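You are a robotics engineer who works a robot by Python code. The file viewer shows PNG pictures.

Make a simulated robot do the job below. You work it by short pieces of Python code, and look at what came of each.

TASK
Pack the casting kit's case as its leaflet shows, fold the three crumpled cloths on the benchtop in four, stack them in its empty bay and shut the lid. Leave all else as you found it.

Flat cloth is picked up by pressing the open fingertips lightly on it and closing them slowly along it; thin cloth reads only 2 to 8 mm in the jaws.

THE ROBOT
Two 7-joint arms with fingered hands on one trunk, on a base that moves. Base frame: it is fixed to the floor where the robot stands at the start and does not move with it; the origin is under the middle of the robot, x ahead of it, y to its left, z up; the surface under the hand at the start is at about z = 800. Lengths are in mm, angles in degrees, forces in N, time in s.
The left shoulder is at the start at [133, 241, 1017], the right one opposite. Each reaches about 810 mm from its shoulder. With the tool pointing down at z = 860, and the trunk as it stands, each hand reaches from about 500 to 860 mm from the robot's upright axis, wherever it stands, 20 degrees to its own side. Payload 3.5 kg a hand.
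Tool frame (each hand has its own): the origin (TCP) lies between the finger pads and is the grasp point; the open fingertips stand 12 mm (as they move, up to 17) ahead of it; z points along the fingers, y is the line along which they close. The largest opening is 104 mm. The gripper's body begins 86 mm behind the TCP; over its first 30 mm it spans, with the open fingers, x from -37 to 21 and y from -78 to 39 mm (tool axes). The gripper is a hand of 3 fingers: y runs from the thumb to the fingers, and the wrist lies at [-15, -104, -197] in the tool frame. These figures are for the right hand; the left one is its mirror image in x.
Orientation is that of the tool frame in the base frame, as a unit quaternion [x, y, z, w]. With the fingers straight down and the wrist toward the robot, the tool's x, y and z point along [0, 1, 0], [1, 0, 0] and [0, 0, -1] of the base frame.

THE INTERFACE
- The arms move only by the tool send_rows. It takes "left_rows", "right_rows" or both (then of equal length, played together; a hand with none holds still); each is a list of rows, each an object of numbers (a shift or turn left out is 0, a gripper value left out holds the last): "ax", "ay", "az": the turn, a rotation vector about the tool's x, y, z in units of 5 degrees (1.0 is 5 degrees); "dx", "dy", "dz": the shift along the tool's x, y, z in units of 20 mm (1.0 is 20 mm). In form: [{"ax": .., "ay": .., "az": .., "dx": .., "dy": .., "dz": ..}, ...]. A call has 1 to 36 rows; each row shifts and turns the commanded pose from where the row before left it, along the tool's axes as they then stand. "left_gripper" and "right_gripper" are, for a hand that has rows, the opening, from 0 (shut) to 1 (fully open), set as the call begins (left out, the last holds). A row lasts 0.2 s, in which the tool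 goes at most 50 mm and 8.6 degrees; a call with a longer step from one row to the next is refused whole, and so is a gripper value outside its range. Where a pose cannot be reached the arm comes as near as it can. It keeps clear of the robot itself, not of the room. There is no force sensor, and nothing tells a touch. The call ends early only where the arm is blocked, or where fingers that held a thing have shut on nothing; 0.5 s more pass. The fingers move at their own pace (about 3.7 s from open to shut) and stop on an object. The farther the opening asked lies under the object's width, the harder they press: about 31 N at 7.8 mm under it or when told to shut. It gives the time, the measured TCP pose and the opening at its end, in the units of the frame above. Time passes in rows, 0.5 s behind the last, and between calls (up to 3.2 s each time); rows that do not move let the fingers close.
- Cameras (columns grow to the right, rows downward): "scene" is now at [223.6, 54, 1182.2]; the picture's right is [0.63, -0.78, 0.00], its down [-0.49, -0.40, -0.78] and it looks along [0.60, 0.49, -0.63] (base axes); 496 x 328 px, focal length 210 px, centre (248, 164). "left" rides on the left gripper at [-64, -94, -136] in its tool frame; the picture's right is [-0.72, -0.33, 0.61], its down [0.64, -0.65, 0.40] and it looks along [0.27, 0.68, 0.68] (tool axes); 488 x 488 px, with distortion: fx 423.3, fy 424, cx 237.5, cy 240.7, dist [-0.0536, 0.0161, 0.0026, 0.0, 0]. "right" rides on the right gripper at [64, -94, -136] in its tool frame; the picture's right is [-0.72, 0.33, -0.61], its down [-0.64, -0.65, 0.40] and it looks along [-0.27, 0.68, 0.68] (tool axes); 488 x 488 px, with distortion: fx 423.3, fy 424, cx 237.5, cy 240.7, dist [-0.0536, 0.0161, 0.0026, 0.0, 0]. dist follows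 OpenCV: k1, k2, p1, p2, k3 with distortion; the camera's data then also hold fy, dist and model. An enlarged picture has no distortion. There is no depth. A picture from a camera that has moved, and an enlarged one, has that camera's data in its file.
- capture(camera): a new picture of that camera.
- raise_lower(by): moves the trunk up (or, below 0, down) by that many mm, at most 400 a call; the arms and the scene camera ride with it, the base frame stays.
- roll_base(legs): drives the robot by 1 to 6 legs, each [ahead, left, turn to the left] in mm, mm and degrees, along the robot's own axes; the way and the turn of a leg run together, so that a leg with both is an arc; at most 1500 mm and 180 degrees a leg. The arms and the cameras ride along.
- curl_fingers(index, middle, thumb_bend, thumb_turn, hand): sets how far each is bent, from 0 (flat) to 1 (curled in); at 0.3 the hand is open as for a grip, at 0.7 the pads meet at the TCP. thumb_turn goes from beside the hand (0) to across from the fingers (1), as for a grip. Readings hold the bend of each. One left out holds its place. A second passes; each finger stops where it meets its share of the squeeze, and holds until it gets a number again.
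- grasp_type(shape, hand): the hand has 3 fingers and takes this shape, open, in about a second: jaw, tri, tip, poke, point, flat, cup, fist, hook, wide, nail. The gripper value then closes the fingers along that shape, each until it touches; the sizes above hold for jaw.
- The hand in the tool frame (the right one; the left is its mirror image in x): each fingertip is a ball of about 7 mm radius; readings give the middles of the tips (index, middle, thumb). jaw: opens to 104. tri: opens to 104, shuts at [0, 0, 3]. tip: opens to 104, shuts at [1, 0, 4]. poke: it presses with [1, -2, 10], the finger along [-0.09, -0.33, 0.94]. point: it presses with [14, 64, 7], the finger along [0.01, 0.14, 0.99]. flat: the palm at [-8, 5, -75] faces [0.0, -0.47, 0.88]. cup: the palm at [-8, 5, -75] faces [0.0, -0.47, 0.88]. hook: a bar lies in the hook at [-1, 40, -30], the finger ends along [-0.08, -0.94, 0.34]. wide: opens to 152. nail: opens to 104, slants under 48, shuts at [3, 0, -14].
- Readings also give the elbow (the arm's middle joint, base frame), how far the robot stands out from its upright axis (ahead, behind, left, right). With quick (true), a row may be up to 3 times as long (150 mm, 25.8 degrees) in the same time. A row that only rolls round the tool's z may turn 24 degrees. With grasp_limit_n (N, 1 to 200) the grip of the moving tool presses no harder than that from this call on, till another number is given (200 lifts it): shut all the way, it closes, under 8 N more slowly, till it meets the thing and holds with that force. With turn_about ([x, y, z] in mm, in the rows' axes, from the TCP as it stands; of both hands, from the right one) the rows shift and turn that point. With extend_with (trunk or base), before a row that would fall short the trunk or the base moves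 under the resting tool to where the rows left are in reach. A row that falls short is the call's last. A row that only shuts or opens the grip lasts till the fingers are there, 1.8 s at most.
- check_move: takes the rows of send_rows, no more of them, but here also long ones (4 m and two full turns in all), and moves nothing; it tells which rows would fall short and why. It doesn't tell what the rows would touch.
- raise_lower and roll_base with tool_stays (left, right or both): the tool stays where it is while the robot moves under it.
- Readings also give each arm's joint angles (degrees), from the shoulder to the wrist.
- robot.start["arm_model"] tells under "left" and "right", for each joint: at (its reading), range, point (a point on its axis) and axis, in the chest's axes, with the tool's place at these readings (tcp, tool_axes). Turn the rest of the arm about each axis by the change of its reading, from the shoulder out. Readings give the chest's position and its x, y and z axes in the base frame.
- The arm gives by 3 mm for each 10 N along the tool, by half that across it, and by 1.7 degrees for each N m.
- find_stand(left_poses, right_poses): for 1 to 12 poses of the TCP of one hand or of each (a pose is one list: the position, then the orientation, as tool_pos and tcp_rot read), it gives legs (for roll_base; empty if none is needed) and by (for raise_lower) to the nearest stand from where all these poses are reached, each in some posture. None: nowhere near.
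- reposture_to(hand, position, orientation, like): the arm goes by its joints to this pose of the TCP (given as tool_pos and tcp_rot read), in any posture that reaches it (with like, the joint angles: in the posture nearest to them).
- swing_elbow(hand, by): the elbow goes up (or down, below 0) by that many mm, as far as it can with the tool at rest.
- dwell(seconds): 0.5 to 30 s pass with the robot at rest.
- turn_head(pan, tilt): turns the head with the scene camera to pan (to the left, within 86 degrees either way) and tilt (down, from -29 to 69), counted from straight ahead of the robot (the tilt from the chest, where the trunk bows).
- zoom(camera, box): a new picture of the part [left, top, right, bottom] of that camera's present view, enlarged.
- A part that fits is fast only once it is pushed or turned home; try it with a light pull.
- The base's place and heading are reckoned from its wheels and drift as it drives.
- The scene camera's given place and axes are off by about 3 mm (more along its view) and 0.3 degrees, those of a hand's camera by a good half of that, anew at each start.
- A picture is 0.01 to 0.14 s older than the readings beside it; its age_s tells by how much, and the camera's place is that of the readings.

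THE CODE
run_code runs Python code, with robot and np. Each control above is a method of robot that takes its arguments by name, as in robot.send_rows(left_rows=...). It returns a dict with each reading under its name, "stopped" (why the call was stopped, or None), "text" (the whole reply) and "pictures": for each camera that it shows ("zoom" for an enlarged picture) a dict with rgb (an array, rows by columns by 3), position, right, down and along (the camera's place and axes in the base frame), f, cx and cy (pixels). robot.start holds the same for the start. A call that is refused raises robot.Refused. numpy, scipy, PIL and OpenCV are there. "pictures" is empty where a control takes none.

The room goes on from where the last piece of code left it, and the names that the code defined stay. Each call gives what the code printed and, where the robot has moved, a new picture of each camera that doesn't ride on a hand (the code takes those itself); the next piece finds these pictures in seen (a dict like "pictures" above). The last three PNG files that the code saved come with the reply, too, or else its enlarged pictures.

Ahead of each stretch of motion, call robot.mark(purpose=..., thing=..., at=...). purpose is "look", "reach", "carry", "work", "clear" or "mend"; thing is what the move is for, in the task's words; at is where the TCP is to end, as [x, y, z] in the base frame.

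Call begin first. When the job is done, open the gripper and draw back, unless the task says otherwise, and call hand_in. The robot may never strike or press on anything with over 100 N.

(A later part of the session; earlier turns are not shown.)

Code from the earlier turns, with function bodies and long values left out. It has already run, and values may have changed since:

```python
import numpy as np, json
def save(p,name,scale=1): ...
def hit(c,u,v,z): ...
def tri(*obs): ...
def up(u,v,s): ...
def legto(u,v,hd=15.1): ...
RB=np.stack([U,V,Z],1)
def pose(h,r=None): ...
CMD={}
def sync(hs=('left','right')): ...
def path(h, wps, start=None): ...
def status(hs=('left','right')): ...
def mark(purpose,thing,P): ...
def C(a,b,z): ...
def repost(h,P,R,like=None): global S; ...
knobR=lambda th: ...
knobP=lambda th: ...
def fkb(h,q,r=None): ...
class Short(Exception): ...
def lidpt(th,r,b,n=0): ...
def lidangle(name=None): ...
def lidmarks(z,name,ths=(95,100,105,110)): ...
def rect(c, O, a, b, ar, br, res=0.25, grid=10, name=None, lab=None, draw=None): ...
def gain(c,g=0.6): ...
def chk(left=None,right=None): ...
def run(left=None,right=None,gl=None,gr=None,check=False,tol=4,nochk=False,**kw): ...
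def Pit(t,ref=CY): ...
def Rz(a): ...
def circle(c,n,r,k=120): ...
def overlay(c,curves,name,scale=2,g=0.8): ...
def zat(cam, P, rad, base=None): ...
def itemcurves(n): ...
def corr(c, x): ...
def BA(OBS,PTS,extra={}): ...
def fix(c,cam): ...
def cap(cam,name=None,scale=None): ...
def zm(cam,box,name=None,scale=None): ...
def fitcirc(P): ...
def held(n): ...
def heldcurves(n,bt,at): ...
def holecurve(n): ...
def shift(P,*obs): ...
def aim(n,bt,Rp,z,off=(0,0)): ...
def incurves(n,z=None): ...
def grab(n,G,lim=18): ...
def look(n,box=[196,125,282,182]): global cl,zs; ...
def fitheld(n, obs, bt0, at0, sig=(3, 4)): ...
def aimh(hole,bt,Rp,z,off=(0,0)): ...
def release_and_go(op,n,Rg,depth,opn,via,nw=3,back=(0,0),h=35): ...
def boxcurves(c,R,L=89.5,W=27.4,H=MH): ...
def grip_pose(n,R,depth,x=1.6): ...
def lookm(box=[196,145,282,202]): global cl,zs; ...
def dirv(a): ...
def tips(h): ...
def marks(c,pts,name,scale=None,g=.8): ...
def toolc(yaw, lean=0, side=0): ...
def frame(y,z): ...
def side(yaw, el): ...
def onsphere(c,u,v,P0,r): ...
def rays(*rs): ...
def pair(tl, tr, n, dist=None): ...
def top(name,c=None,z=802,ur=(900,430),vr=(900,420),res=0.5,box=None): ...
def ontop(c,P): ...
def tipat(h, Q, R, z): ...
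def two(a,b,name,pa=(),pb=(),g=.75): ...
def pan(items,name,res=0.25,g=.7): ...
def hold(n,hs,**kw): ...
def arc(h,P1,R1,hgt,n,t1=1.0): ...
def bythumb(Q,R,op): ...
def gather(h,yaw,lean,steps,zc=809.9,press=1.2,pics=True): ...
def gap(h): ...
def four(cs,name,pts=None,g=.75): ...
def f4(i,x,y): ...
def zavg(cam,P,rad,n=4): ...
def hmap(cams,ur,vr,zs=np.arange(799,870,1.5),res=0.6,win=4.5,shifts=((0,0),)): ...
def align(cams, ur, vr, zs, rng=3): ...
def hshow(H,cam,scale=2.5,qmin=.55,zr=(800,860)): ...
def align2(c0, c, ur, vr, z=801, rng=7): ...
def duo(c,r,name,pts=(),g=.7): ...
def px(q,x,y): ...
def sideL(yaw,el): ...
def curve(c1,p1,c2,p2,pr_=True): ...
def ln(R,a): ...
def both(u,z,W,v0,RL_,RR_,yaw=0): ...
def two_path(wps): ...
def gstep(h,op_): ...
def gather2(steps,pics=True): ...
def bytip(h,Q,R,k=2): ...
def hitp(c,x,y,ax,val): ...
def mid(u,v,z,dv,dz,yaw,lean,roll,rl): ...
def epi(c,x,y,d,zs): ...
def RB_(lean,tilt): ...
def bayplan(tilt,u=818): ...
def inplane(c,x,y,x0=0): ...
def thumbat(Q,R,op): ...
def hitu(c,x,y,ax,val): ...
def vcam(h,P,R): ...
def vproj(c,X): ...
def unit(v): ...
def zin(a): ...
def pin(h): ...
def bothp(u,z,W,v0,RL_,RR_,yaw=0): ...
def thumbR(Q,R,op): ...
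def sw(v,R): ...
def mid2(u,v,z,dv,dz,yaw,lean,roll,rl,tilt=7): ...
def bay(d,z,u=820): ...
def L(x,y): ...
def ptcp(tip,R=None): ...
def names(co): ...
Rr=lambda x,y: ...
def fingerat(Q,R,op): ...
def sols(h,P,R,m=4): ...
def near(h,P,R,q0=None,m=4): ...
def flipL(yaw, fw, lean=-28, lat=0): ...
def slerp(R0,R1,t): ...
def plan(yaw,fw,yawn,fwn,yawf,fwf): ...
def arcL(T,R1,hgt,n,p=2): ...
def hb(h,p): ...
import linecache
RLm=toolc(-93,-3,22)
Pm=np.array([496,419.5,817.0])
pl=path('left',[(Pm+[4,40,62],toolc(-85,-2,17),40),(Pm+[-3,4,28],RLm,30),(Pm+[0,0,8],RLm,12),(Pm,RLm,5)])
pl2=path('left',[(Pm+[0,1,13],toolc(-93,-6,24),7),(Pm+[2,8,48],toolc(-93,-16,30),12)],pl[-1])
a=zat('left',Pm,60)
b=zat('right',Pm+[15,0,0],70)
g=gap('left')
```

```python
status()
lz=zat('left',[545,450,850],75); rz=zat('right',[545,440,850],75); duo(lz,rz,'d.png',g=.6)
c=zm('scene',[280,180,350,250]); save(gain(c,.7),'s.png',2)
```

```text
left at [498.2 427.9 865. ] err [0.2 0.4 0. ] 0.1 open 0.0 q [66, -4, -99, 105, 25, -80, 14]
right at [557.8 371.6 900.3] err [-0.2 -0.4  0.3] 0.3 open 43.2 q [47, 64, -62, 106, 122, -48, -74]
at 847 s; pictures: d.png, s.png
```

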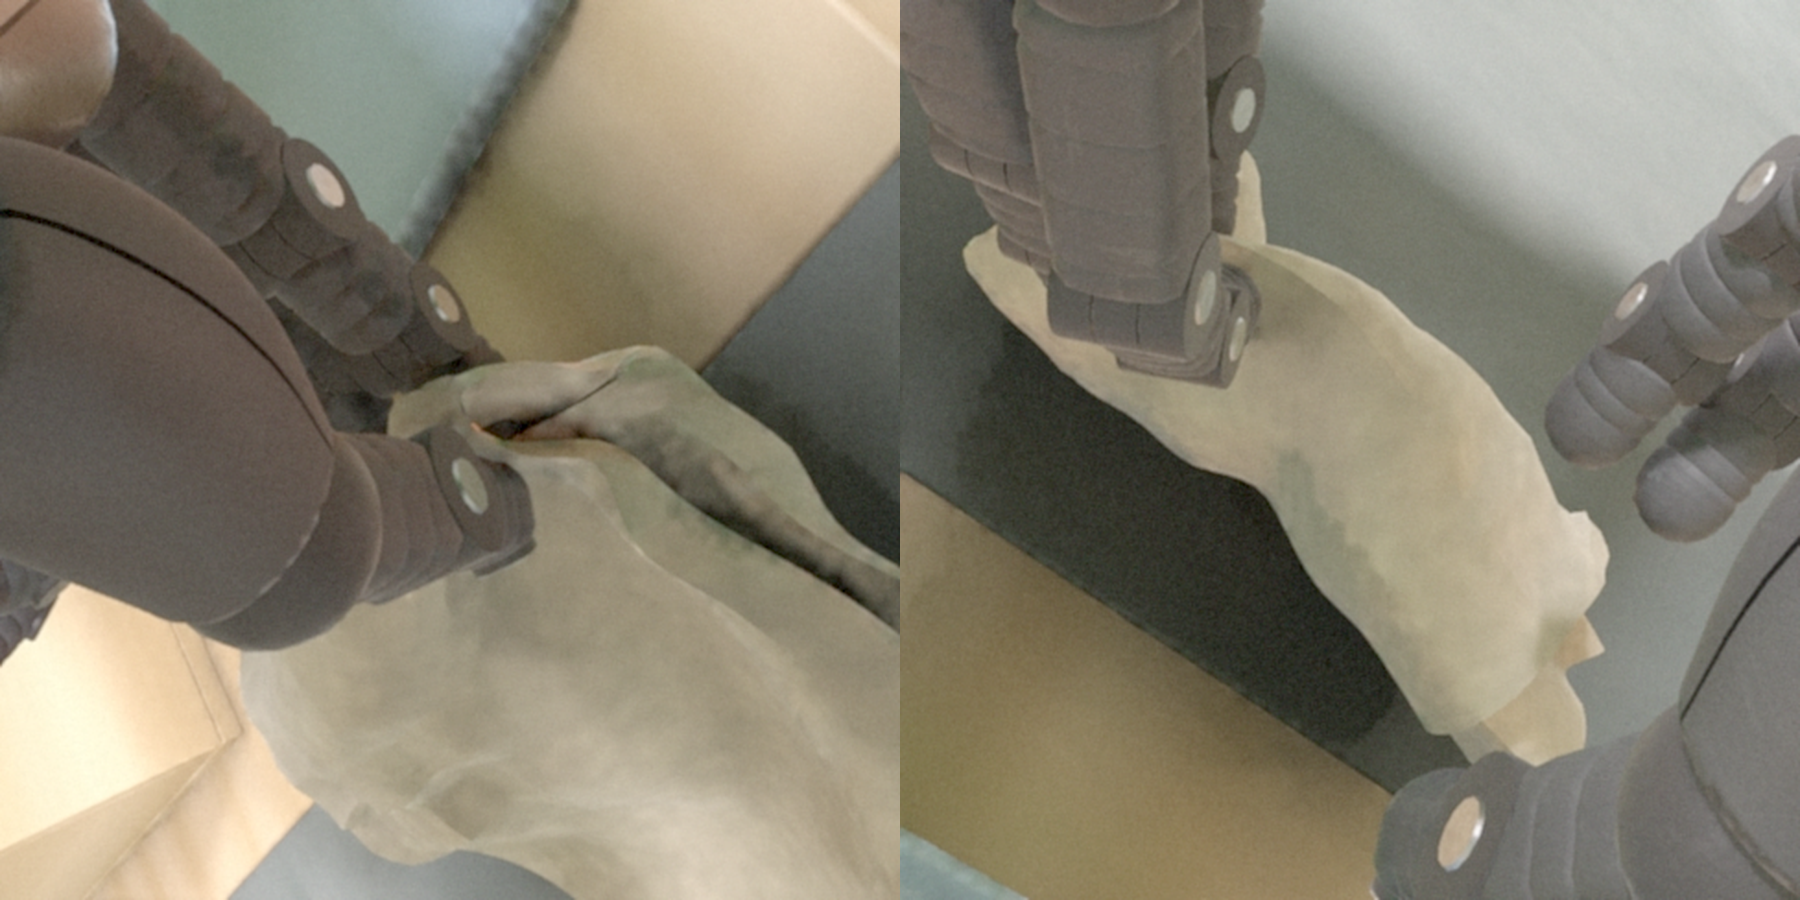

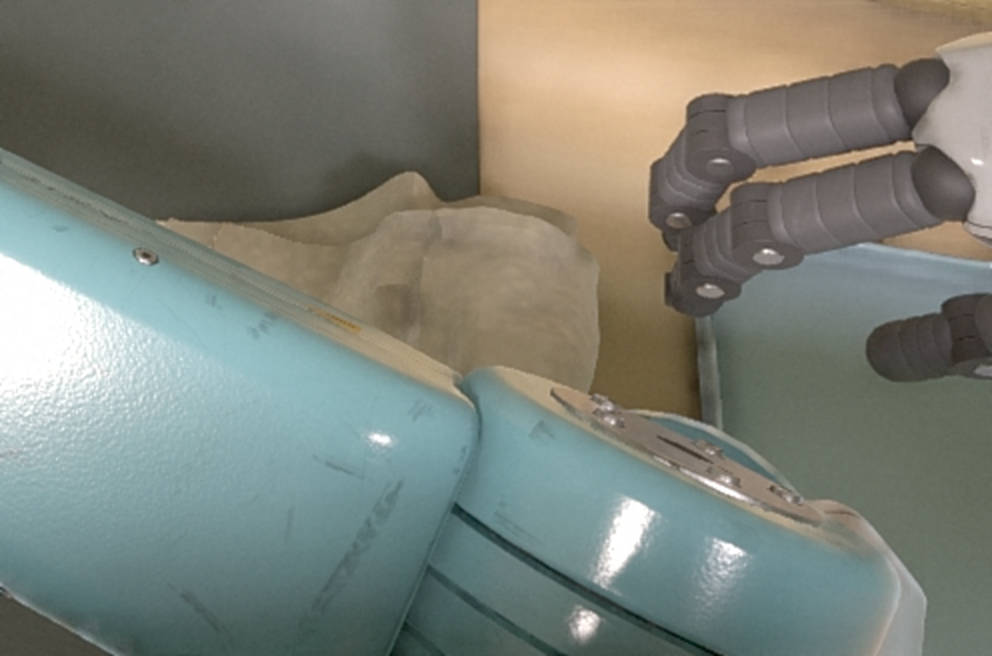

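```python
print('outer fold far',tri(px(rz,1440,733),(c,*up(597,265,2))))
print('inner fold far',tri(px(rz,1490,790),(c,*up(574,217,2))))
print('L1 far kink',tri(px(rz,1585,513),px(lz,348,828)))
print('L1 far kink',tri(px(rz,1585,513),(c,*up(436,213,2))))
print('L1 far edge',tri(px(rz,1560,668),(c,*up(520,213,2))))
for xy in [(1260,487),(1320,590),(1380,660),(1200,468)]:
    print(xy,[(z,hit(*px(rz,*xy),z).round(0)[:2].tolist()) for z in (835,845,855,865)])
for xy in [(590,390),(597,340),(598,290)]:
    print('scene',xy,[(z,hit(c,*up(*xy,2),z).round(0)[:2].tolist()) for z in (835,845,855,865)])
for xy in [(1350,275),(1440,340),(1530,440)]:
    print('crest',xy,[(z,hit(*px(rz,*xy),z).round(0)[:2].tolist()) for z in (845,855,865,875)])
for xy in [(242,660),(250,720),(290,780)]:
    print('L sil',xy,[(z,hit(*px(lz,*xy),z).round(0)[:2].tolist()) for z in (845,855,865,875)])
print(rz['position'],lz['position'],c['position'])
```

```text
outer fold far (array([583.62, 407.2 , 840.85]), [4.6, 4.6])
inner fold far (array([601.52, 411.22, 833.19]), [5.7, 5.7])
L1 far kink (array([590.05, 457.1 , 856.95]), [0.2, 0.2])
L1 far kink (array([589.28, 456.28, 857.15]), [0.4, 0.4])
L1 far edge (array([597.98, 429.73, 846.04]), [1.2, 1.2])
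(1260, 487) [(835, [537.0, 436.0]), (845, [534.0, 424.0]), (855, [531.0, 412.0]), (865, [527.0, 399.0])]
(1320, 590) [(835, [554.0, 423.0]), (845, [549.0, 412.0]), (855, [545.0, 400.0]), (865, [540.0, 389.0])]
(1380, 660) [(835, [568.0, 418.0]), (845, [562.0, 406.0]), (855, [557.0, 395.0]), (865, [552.0, 384.0])]
(1200, 468) [(835, [527.0, 431.0]), (845, [524.0, 419.0]), (855, [521.0, 407.0]), (865, [519.0, 395.0])]
scene (590, 390) [(835, [552.0, 408.0]), (845, [547.0, 412.0]), (855, [543.0, 415.0]), (865, [538.0, 418.0])]
scene (597, 340) [(835, [568.0, 406.0]), (845, [563.0, 409.0]), (855, [558.0, 412.0]), (865, [553.0, 415.0])]
scene (598, 290) [(835, [584.0, 405.0]), (845, [579.0, 408.0]), (855, [573.0, 411.0]), (865, [568.0, 414.0])]
crest (1350, 275) [(845, [534.0, 493.0]), (855, [531.0, 476.0]), (865, [527.0, 459.0]), (875, [524.0, 442.0])]
crest (1440, 340) [(845, [557.0, 495.0]), (855, [552.0, 478.0]), (865, [547.0, 460.0]), (875, [542.0, 443.0])]
crest (1530, 440) [(845, [583.0, 485.0]), (855, [576.0, 469.0]), (865, [570.0, 452.0]), (875, [563.0, 436.0])]
L sil (242, 660) [(845, [624.0, 411.0]), (855, [603.0, 417.0]), (865, [582.0, 423.0]), (875, [561.0, 429.0])]
L sil (250, 720) [(845, [634.0, 421.0]), (855, [612.0, 426.0]), (865, [590.0, 432.0]), (875, [569.0, 437.0])]
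L sil (290, 780) [(845, [629.0, 438.0]), (855, [608.0, 442.0]), (865, [586.0, 446.0]), (875, [565.0, 450.0])]
[484.43 240.71 994.1 ] [367.41 487.07 968.16] [ 297.62  570.76 1372.31]
at 847 s; pictures: none, as the robot has not moved
```

```python
Rg=toolc(87,24); Pg=np.array([548,449,843.])
mark('reach','white cloth',Pg)
pr=path('right',[([551,418,865],Rg,18),([549,434,846],Rg,13),(Pg,Rg,7)])
run(None,pr,gr=50,quiet=True); print(tips('right').round(0),gap('left'))
l=cap('left'); r=cap('right'); two(l,r,'a.png',g=.6)
c=zm('scene',[280,180,350,250]); save(gain(c,.7),'s.png',2)
```

```text
[[543. 479. 851.]
 [561. 478. 851.]
 [547. 419. 826.]] [16.4 18.1]
at 849 s; pictures: scene, a.png, s.png
```

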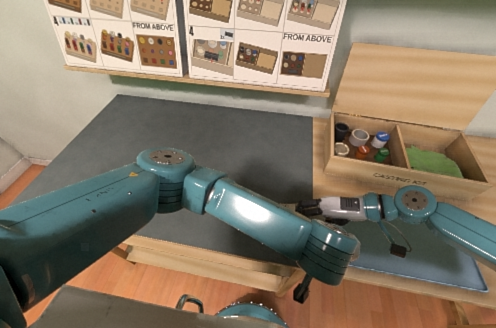

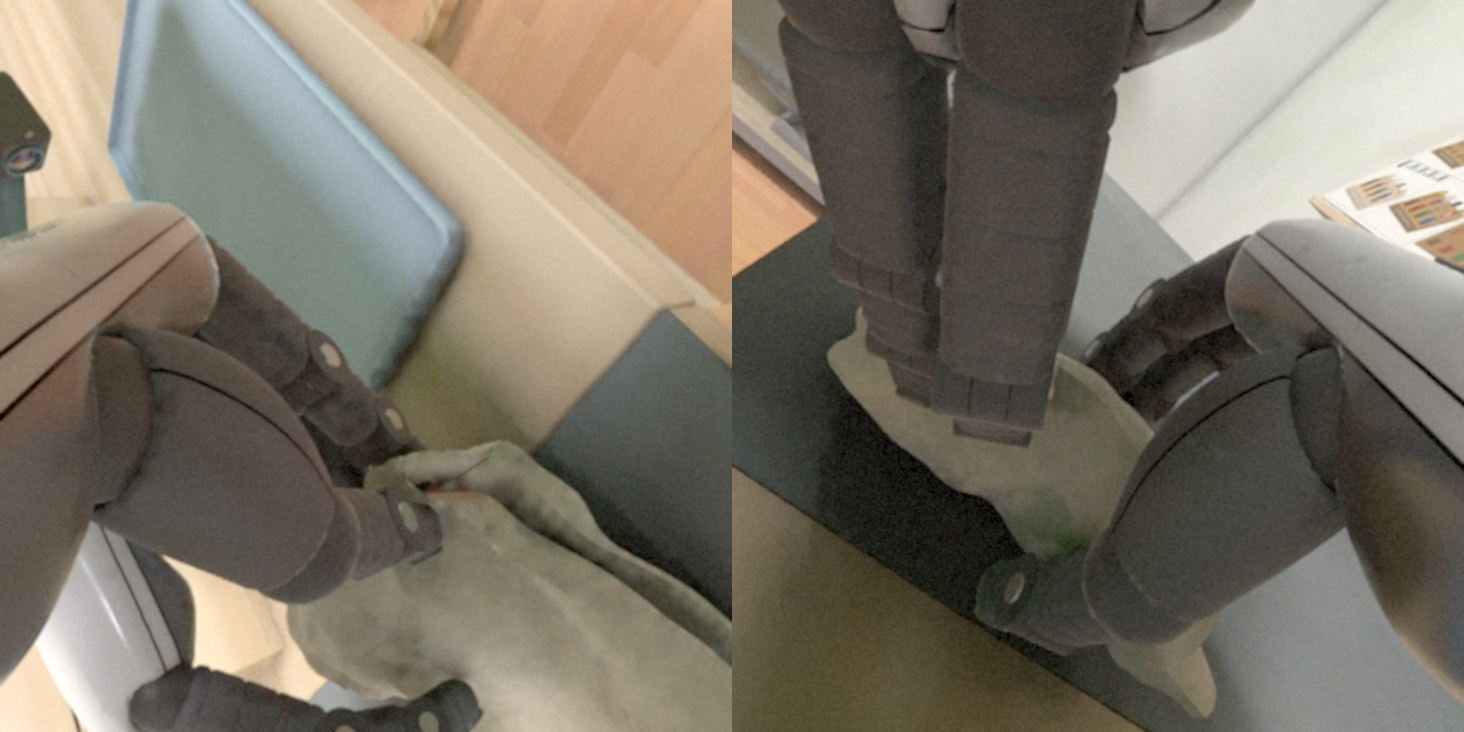

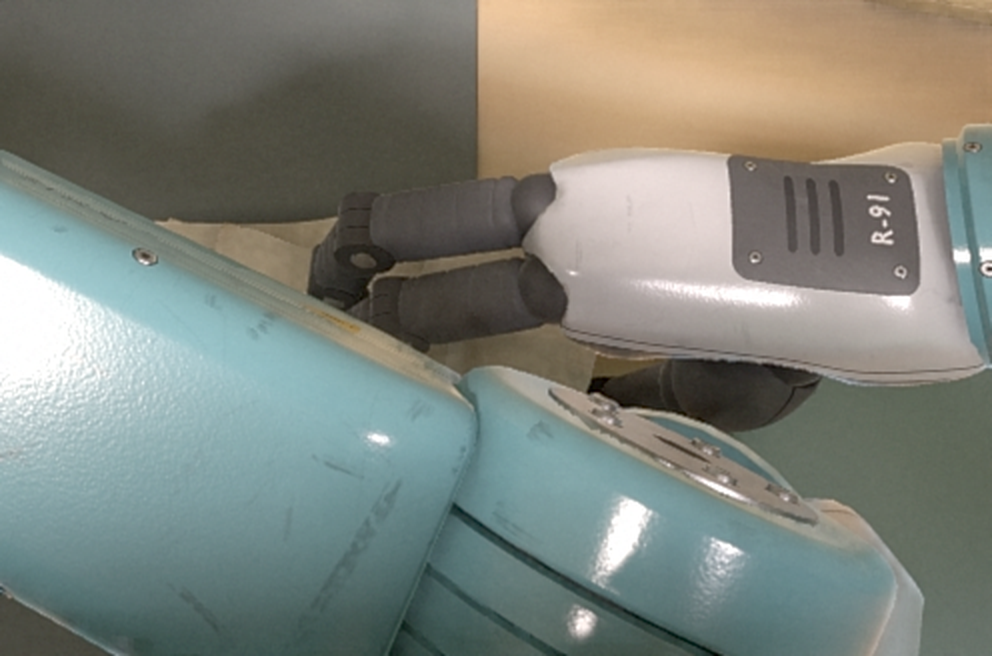

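```python
mark('reach','white cloth',Pg+[0,5,2])
pr=path('right',[(Pg+[0,5,2],Rg,40,6)]); pr+= [pr[-1]]*4
run(right=pr,gr=0,grasp_limit_n=20,quiet=True)
print(gap('right'),gap('left')); status()
l=cap('left'); r=cap('right'); two(l,r,'a.png',g=.6)
```

```text
[15.1 19. ] [16.4 18.1]
left at [498.6 427.9 864.6] err [ 0.6  0.4 -0.4] 0.2 open 0.0 q [66, -4, -99, 104, 25, -80, 14]
right at [548.5 452.8 844.5] err [ 0.5 -1.2 -0.5] 0.3 open 0.0 q [45, 52, -69, 102, 117, -38, -76]
at 853 s; pictures: scene, a.png
```

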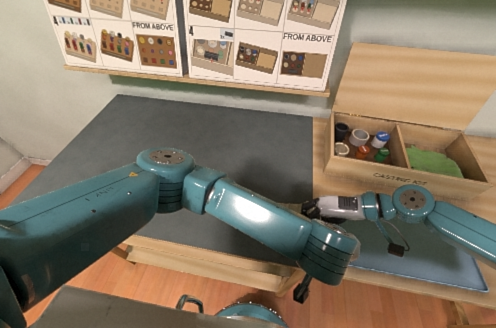

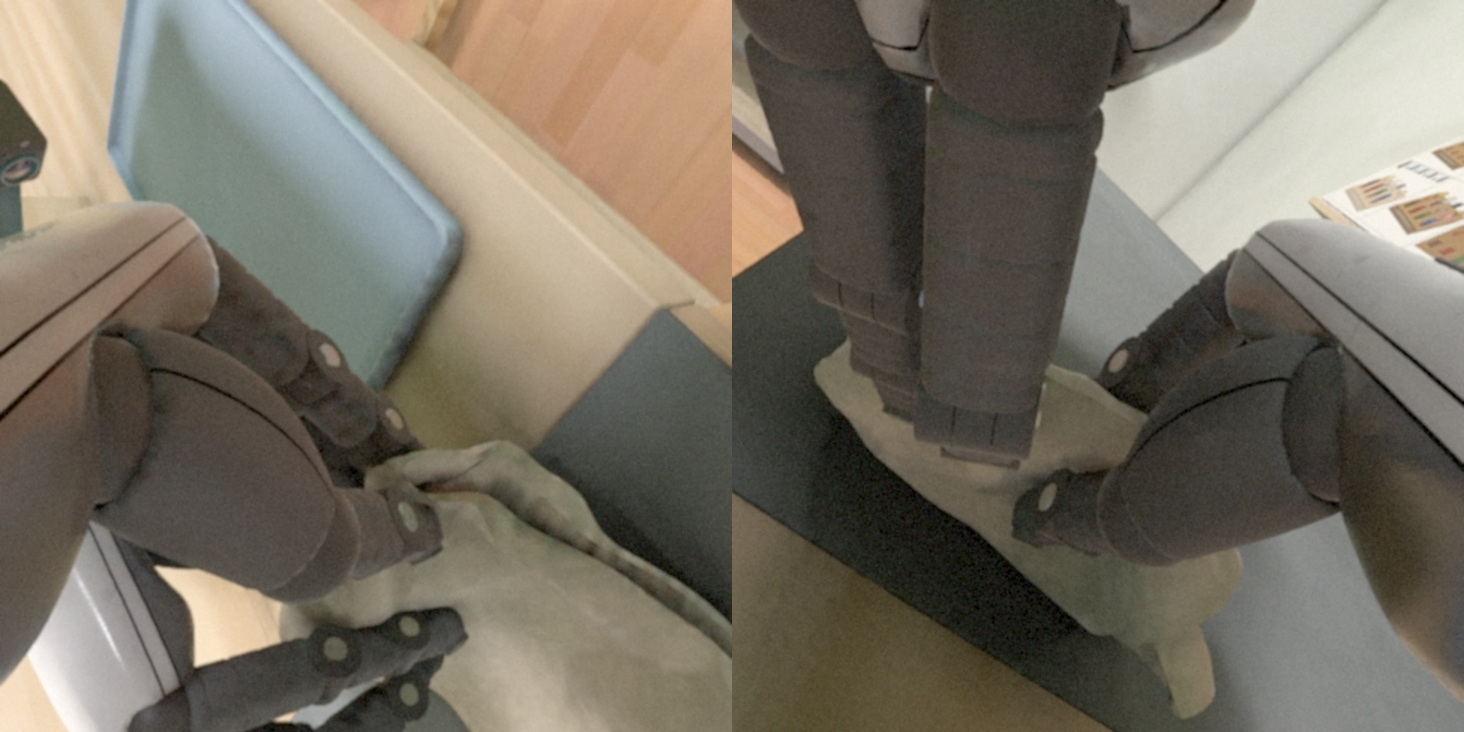

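```python
PL,RL=CMD['left']
pl=path('left',[(PL,RL,40,3),(PL-RL[:,2]*45+[-4,0,0],RL,16),([495,490,950],toolc(-80,-8,18),45),([575,680,990],toolc(-55,0,5),48)])
n=len(pl)
pr=[CMD['right']]*(n-6)+path('right',[([550,468,895],toolc(87,13),30,3),([575,472,1010],toolc(87,2),42,3)])
ok,t=chk(pl,pr); print(len(pl),len(pr),t[:300])
if ok:
    mark('carry','white cloth',[820,60,865])
    run(pl,pr,gl=34,quiet=True); print(gap('right')); status()
    c=zm('scene',[240,140,370,260]); l=zat('left',[575,470,970],120); duo(c,l,'d.png')
    r=cap('right'); save(gain(r,.65),'r.png',2)
```

```text
14 14 14 rows: left hand would fall short: row 6, 7, 8, 9 (row 6: the arm would meet the robot's body; short by 14.0 mm and 0.0 degrees; another posture of the arm reaches the last pose; with extend_with the robot looks for a place from which the rows are in reach)
at 853 s; pictures: scene
```

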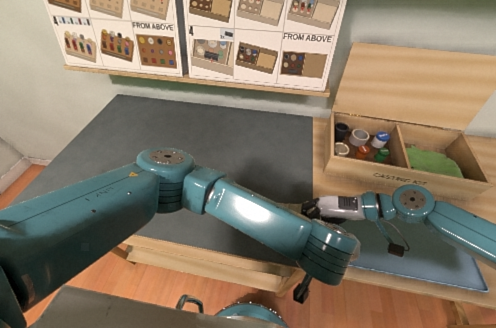

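```python
def tryL(w):
    pl=path('left',[(PL,RL,40,3)]+w+[([575,680,990],toolc(-55,0,5),48)])
    n=len(pl)
    pr=[CMD['right']]*(n-6)+path('right',[([553,468,895],toolc(87,13),30,3),([575,472,1010],toolc(87,2),42,3)])
    ok,t=chk(pl,pr); print(len(pl),len(pr),t[:160]); return ok,pl,pr
cands=[[(PL+[-12,-2,36],toolc(-93,-12,26),14),([495,490,940],toolc(-84,-4,17),40)],
[(PL+[-8,0,34],toolc(-93,-10,24),14),([498,490,935],toolc(-86,-2,14),40)],
[(PL+[-5,0,32],toolc(-93,-8,22),14),([502,490,930],toolc(-88,0,12),40)]]
res=[tryL(w) for w in cands]
```

```text
13 13 13 rows: every row is in reach
13 13 13 rows: every row is in reach
13 13 13 rows: every row is in reach
at 853 s; pictures: scene
```

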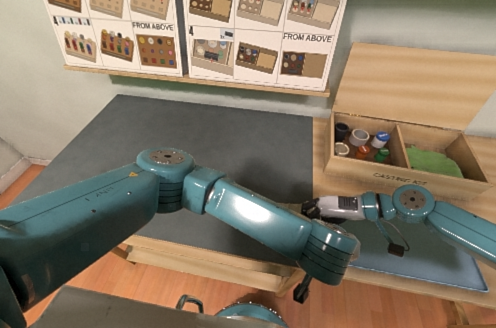

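```python
ok,pl,pr=tryL([(PL+[-12,-2,36],toolc(-93,-12,26),14),([492,490,938],toolc(-84,-4,17),40),([505,575,965],toolc(-72,-2,12),45)])
if ok:
    mark('carry','white cloth',[820,60,865])
    run(pl,pr,gl=34,quiet=True); print(gap('right')); status()
    c=zm('scene',[240,140,370,260]); l=zat('left',[575,470,970],120); duo(c,l,'d.png')
    r=cap('right'); save(gain(r,.65),'r.png',2)
```

```text
14 14 14 rows: every row is in reach
[15.2 18.6]
left at [575.5 680.8 990.9] err [0.5 0.8 0.9] 0.3 open 35.5 q [61, 50, -57, 131, 61, -73, 15]
right at [ 574.5  471.1 1010.4] err [-0.5 -0.9  0.4] 0.2 open 0.0 q [81, 46, -74, 114, 97, -62, -24]
at 859 s; pictures: scene, d.png, r.png
```

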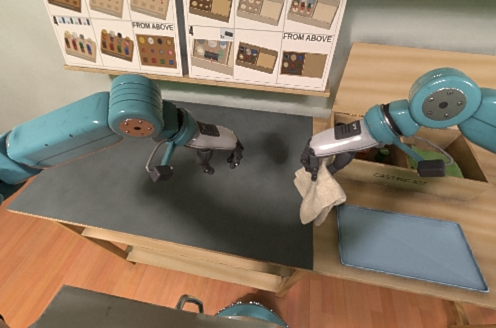

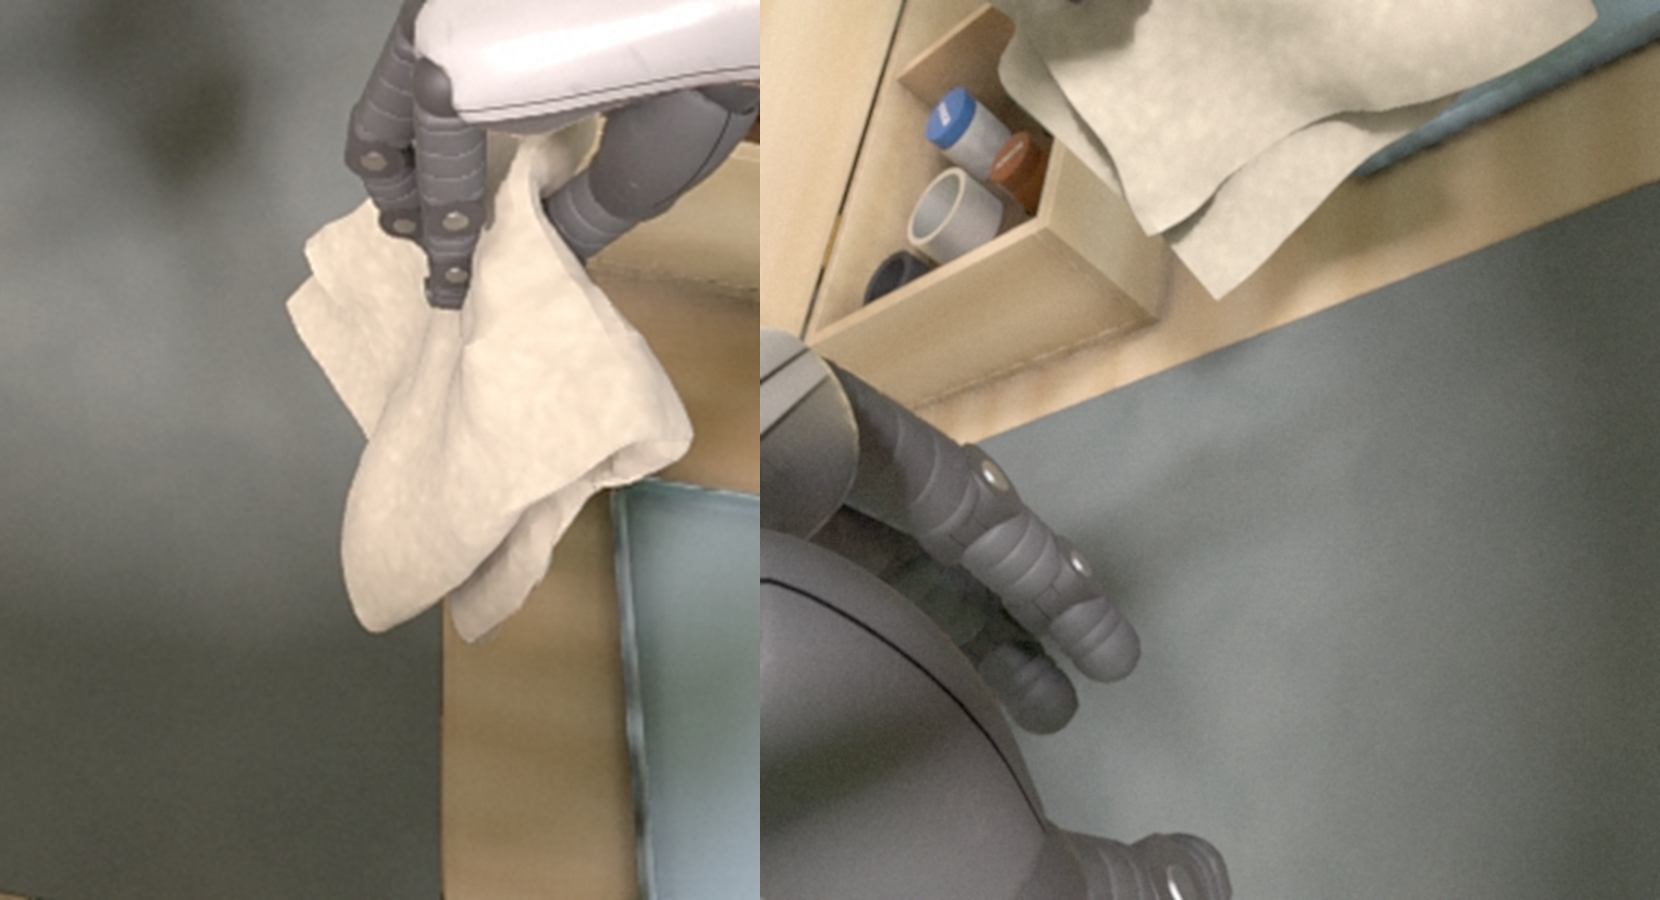

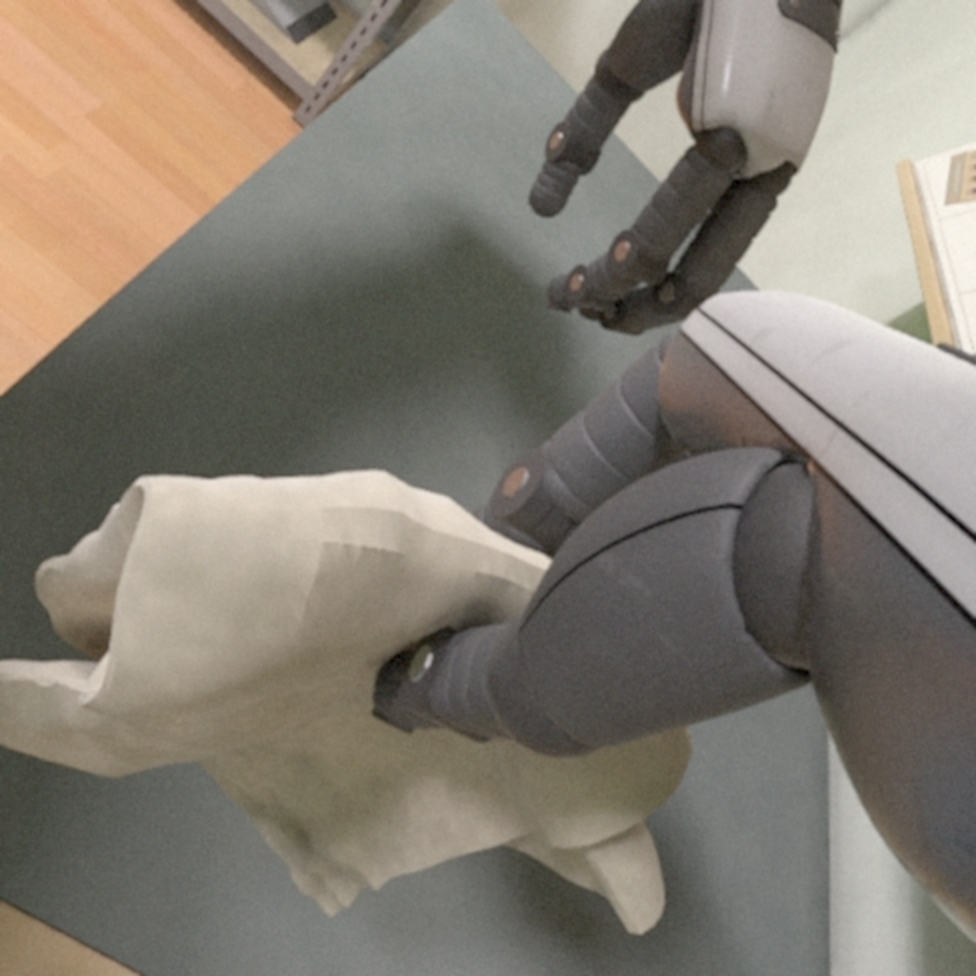

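```python
mark('carry','white cloth',[820,60,865])
S=robot.roll_base(legs=[legto(205,195,15.3)]); print(S['stopped'],S['robot x, y, heading']); sync(); status(); print(gap('right'))
print(RB.T@np.array([*S['robot x, y, heading'][:2],0]))
c=zm('scene',[190,70,400,230]); save(gain(c,.8),'s.png',3)
r=cap('right'); l=cap('left'); two(l,r,'lr.png')
```

```text
None [142.3, 252.6, 14.4]
left at [616.6 327.7 990.8] err [0. 0. 0.] 0.0 open 35.5 q [61, 50, -57, 131, 61, -73, 15]
right at [ 615.   118.4 1009.9] err [0. 0. 0.] 0.0 open 0.0 q [81, 46, -74, 114, 97, -62, -24]
[15.2 18.6]
[203.19 206.81   0.  ]
at 862 s; pictures: scene, s.png, lr.png
```

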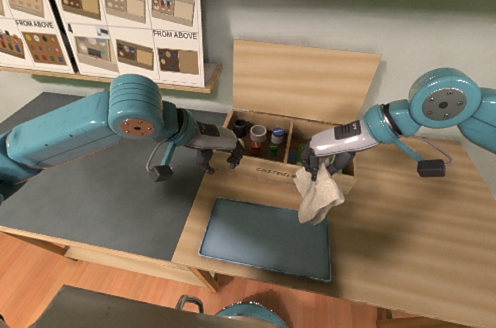

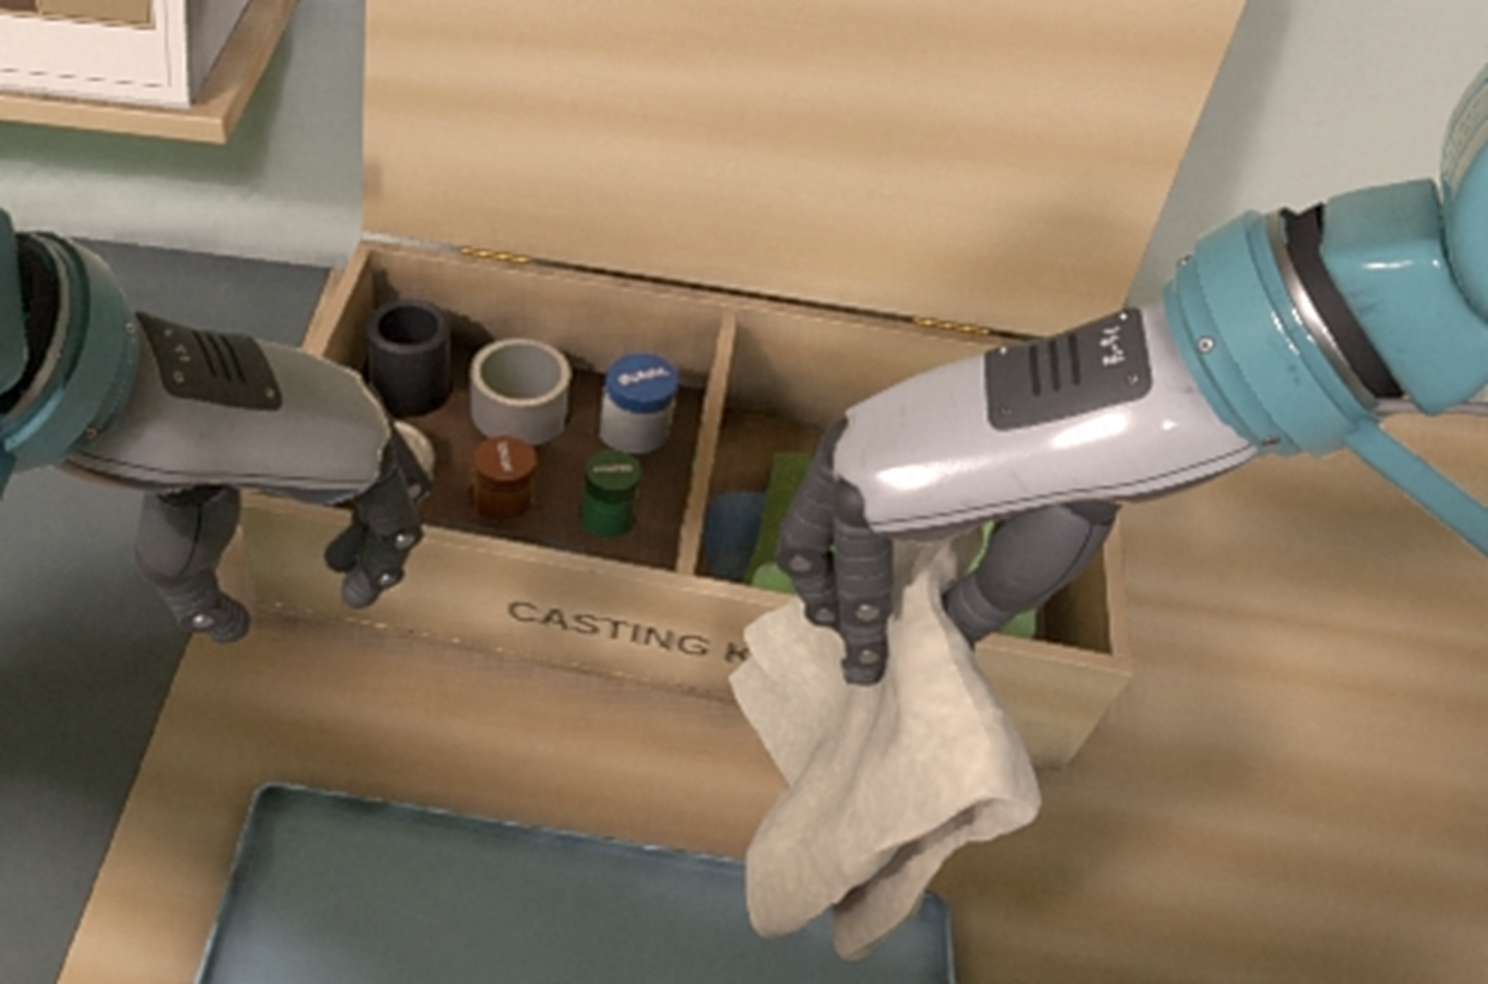

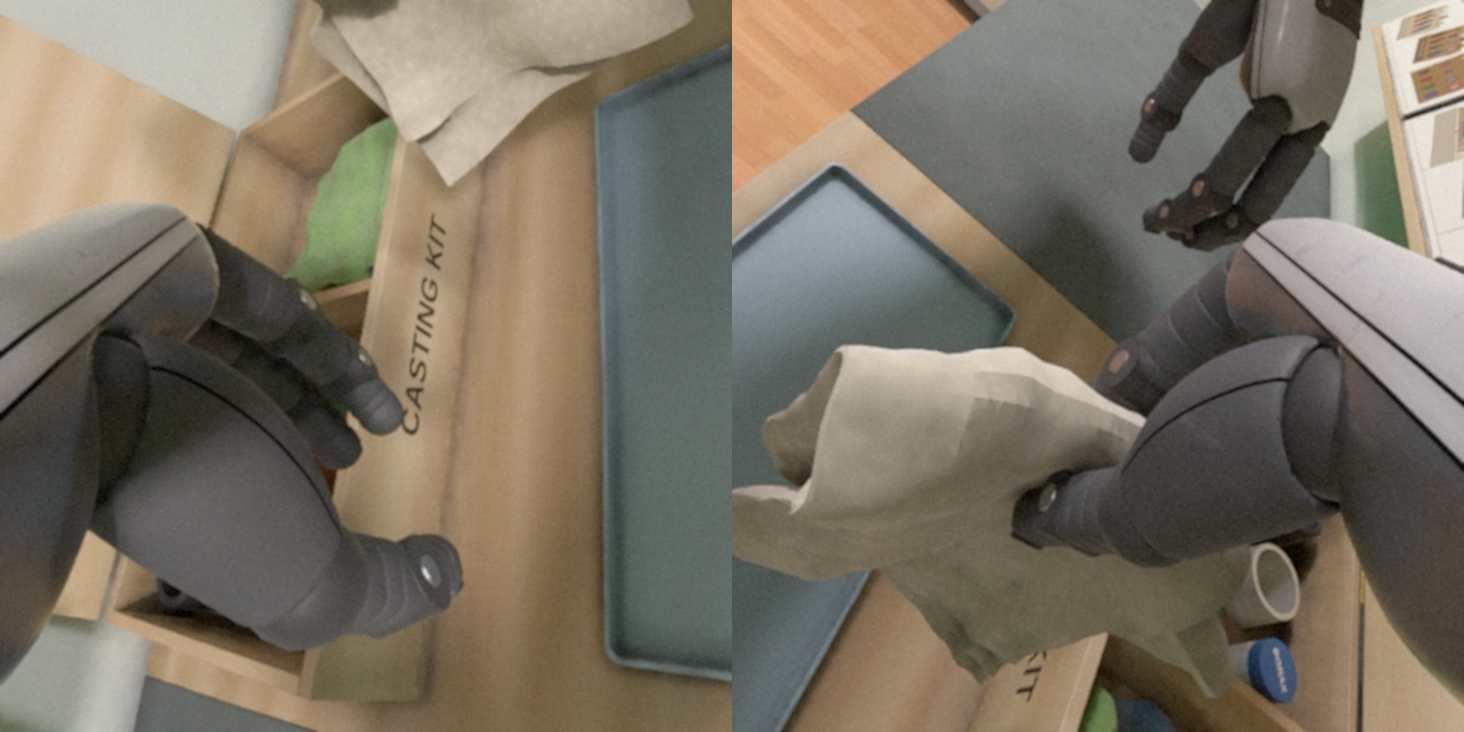

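```python
for nm,xy,z in [('divF',(688,574),882),('divB',(729,316),882),('BL',(362,240),887.5),('FRin',(1112,656),887.5),('FRout',(1130,673),887.5),('FLout',(241,497),887.5)]:
    print(nm,hit(c,*up(*xy,3),z).round(1))
for nm,xy in dict(BRin=(241,133),divF=(370,283),FLout=(302,697)).items():
    print(nm,hit(l,*up(*xy,1.5),887.5).round(1))
print('L1 corner',tri((c,*up(745,625,3)),(l,*up(410,143,1.5))))
print('L2 corner',tri((c,*up(729,678,3)),(l,*up(449,186,1.5))))
print('top near',tri((c,*up(768,938,3)),(l,*up(693,17,1.5))))
print('M',tri((c,*up(1040,805,3)),(r,*up(840-732,347,1.5))))
print('lower near',tri((c,*up(850,960,3)),(r,*up(0,510,1.5))))
print('inner fold far',tri((l,*up(312,40,1.5)),(r,*up(1215-732,697,1.5))))
for z in (900,915,930,945,960): print(z,'L4 corner',hit(r,*up(985-732,683,1.5),z).round(0))
print(pose('right')[0])
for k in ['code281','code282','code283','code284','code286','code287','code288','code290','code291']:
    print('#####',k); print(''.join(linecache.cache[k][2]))
```

```text
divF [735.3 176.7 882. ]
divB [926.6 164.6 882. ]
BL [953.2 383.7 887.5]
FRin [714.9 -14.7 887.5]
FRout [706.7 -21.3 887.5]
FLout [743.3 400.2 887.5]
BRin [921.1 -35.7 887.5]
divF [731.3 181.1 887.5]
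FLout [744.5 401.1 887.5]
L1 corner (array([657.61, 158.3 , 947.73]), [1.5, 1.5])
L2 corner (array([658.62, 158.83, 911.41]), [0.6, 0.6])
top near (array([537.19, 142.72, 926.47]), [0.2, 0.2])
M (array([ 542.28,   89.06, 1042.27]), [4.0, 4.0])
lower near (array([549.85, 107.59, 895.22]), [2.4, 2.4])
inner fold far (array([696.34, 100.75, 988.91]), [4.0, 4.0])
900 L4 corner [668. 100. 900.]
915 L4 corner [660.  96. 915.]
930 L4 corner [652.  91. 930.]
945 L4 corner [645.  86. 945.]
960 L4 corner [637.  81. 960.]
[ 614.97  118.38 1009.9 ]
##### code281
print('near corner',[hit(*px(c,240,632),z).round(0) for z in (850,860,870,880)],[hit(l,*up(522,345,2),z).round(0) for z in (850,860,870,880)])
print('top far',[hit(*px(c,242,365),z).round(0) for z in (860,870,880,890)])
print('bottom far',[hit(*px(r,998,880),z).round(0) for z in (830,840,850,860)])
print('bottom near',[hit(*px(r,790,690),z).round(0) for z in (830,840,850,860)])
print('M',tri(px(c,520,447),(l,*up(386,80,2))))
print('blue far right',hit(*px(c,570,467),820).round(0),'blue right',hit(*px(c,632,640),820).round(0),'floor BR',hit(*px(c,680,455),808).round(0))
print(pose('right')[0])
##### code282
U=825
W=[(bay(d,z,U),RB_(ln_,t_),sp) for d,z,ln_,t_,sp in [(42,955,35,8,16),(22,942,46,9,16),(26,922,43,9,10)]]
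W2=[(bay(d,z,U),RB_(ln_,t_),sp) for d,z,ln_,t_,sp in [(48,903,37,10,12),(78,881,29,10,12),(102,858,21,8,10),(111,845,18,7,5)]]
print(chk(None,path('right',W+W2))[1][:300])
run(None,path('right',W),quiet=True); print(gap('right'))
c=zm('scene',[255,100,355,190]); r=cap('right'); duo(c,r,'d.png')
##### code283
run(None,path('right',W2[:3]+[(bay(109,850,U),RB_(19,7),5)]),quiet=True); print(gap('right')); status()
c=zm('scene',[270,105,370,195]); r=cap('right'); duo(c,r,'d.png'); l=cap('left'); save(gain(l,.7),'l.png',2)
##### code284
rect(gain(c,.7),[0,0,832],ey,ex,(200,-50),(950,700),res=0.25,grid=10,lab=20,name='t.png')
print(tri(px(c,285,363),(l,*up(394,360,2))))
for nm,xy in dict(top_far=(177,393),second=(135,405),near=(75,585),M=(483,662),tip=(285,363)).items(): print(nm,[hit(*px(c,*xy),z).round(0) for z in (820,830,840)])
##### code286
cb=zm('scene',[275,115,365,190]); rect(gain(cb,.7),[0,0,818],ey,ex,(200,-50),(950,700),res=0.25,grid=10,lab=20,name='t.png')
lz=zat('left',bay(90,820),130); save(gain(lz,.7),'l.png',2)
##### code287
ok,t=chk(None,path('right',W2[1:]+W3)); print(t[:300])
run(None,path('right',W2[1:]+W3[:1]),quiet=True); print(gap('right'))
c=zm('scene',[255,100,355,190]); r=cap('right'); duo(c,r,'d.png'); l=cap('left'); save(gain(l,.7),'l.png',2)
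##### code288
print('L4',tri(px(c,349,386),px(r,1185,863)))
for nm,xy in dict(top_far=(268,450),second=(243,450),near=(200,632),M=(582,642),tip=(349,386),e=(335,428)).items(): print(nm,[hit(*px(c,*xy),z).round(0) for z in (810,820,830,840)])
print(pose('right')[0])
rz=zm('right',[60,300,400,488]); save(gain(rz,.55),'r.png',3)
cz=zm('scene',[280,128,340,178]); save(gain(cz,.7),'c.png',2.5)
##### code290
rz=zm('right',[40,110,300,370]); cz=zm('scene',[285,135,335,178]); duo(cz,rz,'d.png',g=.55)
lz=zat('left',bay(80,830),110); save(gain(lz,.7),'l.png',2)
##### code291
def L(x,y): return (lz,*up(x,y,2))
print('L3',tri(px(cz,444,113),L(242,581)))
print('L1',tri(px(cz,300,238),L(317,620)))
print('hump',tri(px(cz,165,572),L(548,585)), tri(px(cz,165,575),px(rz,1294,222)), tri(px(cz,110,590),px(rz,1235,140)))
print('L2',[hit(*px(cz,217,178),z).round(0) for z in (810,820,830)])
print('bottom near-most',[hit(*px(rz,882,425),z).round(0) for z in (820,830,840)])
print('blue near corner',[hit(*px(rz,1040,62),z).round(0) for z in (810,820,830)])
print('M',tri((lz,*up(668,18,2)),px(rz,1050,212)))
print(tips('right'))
at 862 s; pictures: none, as the robot has not moved
```

```python
UW=821
def BW(L): return [(bay(d,z,UW),RB_(ln_,t_),sp) for d,z,ln_,t_,sp in L]
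W=[([705,150,1030],RB_(8,2),42),(bay(-15,1026,790),RB_(20,6),38)]+BW([(-45,1010,32,8,25),(-45,986,37,8,14),(-20,950,42,9,16),(14,922,42,9,16)])
W2=BW([(48,906,37,10,14),(82,894,30,10,13),(110,885,24,9,10),(134,878,18,8,8),(130,865,15,7,5)])
ok,t=chk(None,path('right',W+W2)); print(t[:300])
if ok:
    mark('carry','white cloth',W2[-1][0])
    run(None,path('right',W+W2[:1]),quiet=True); print(gap('right'))
    c=zm('scene',[255,100,355,190]); r=cap('right'); duo(c,r,'d.png'); l=cap('left'); save(gain(l,.7),'l.png',2)
```

```text
32 rows: every row is in reach
[15.2 18.9]
at 867 s; pictures: scene, d.png, l.png
```

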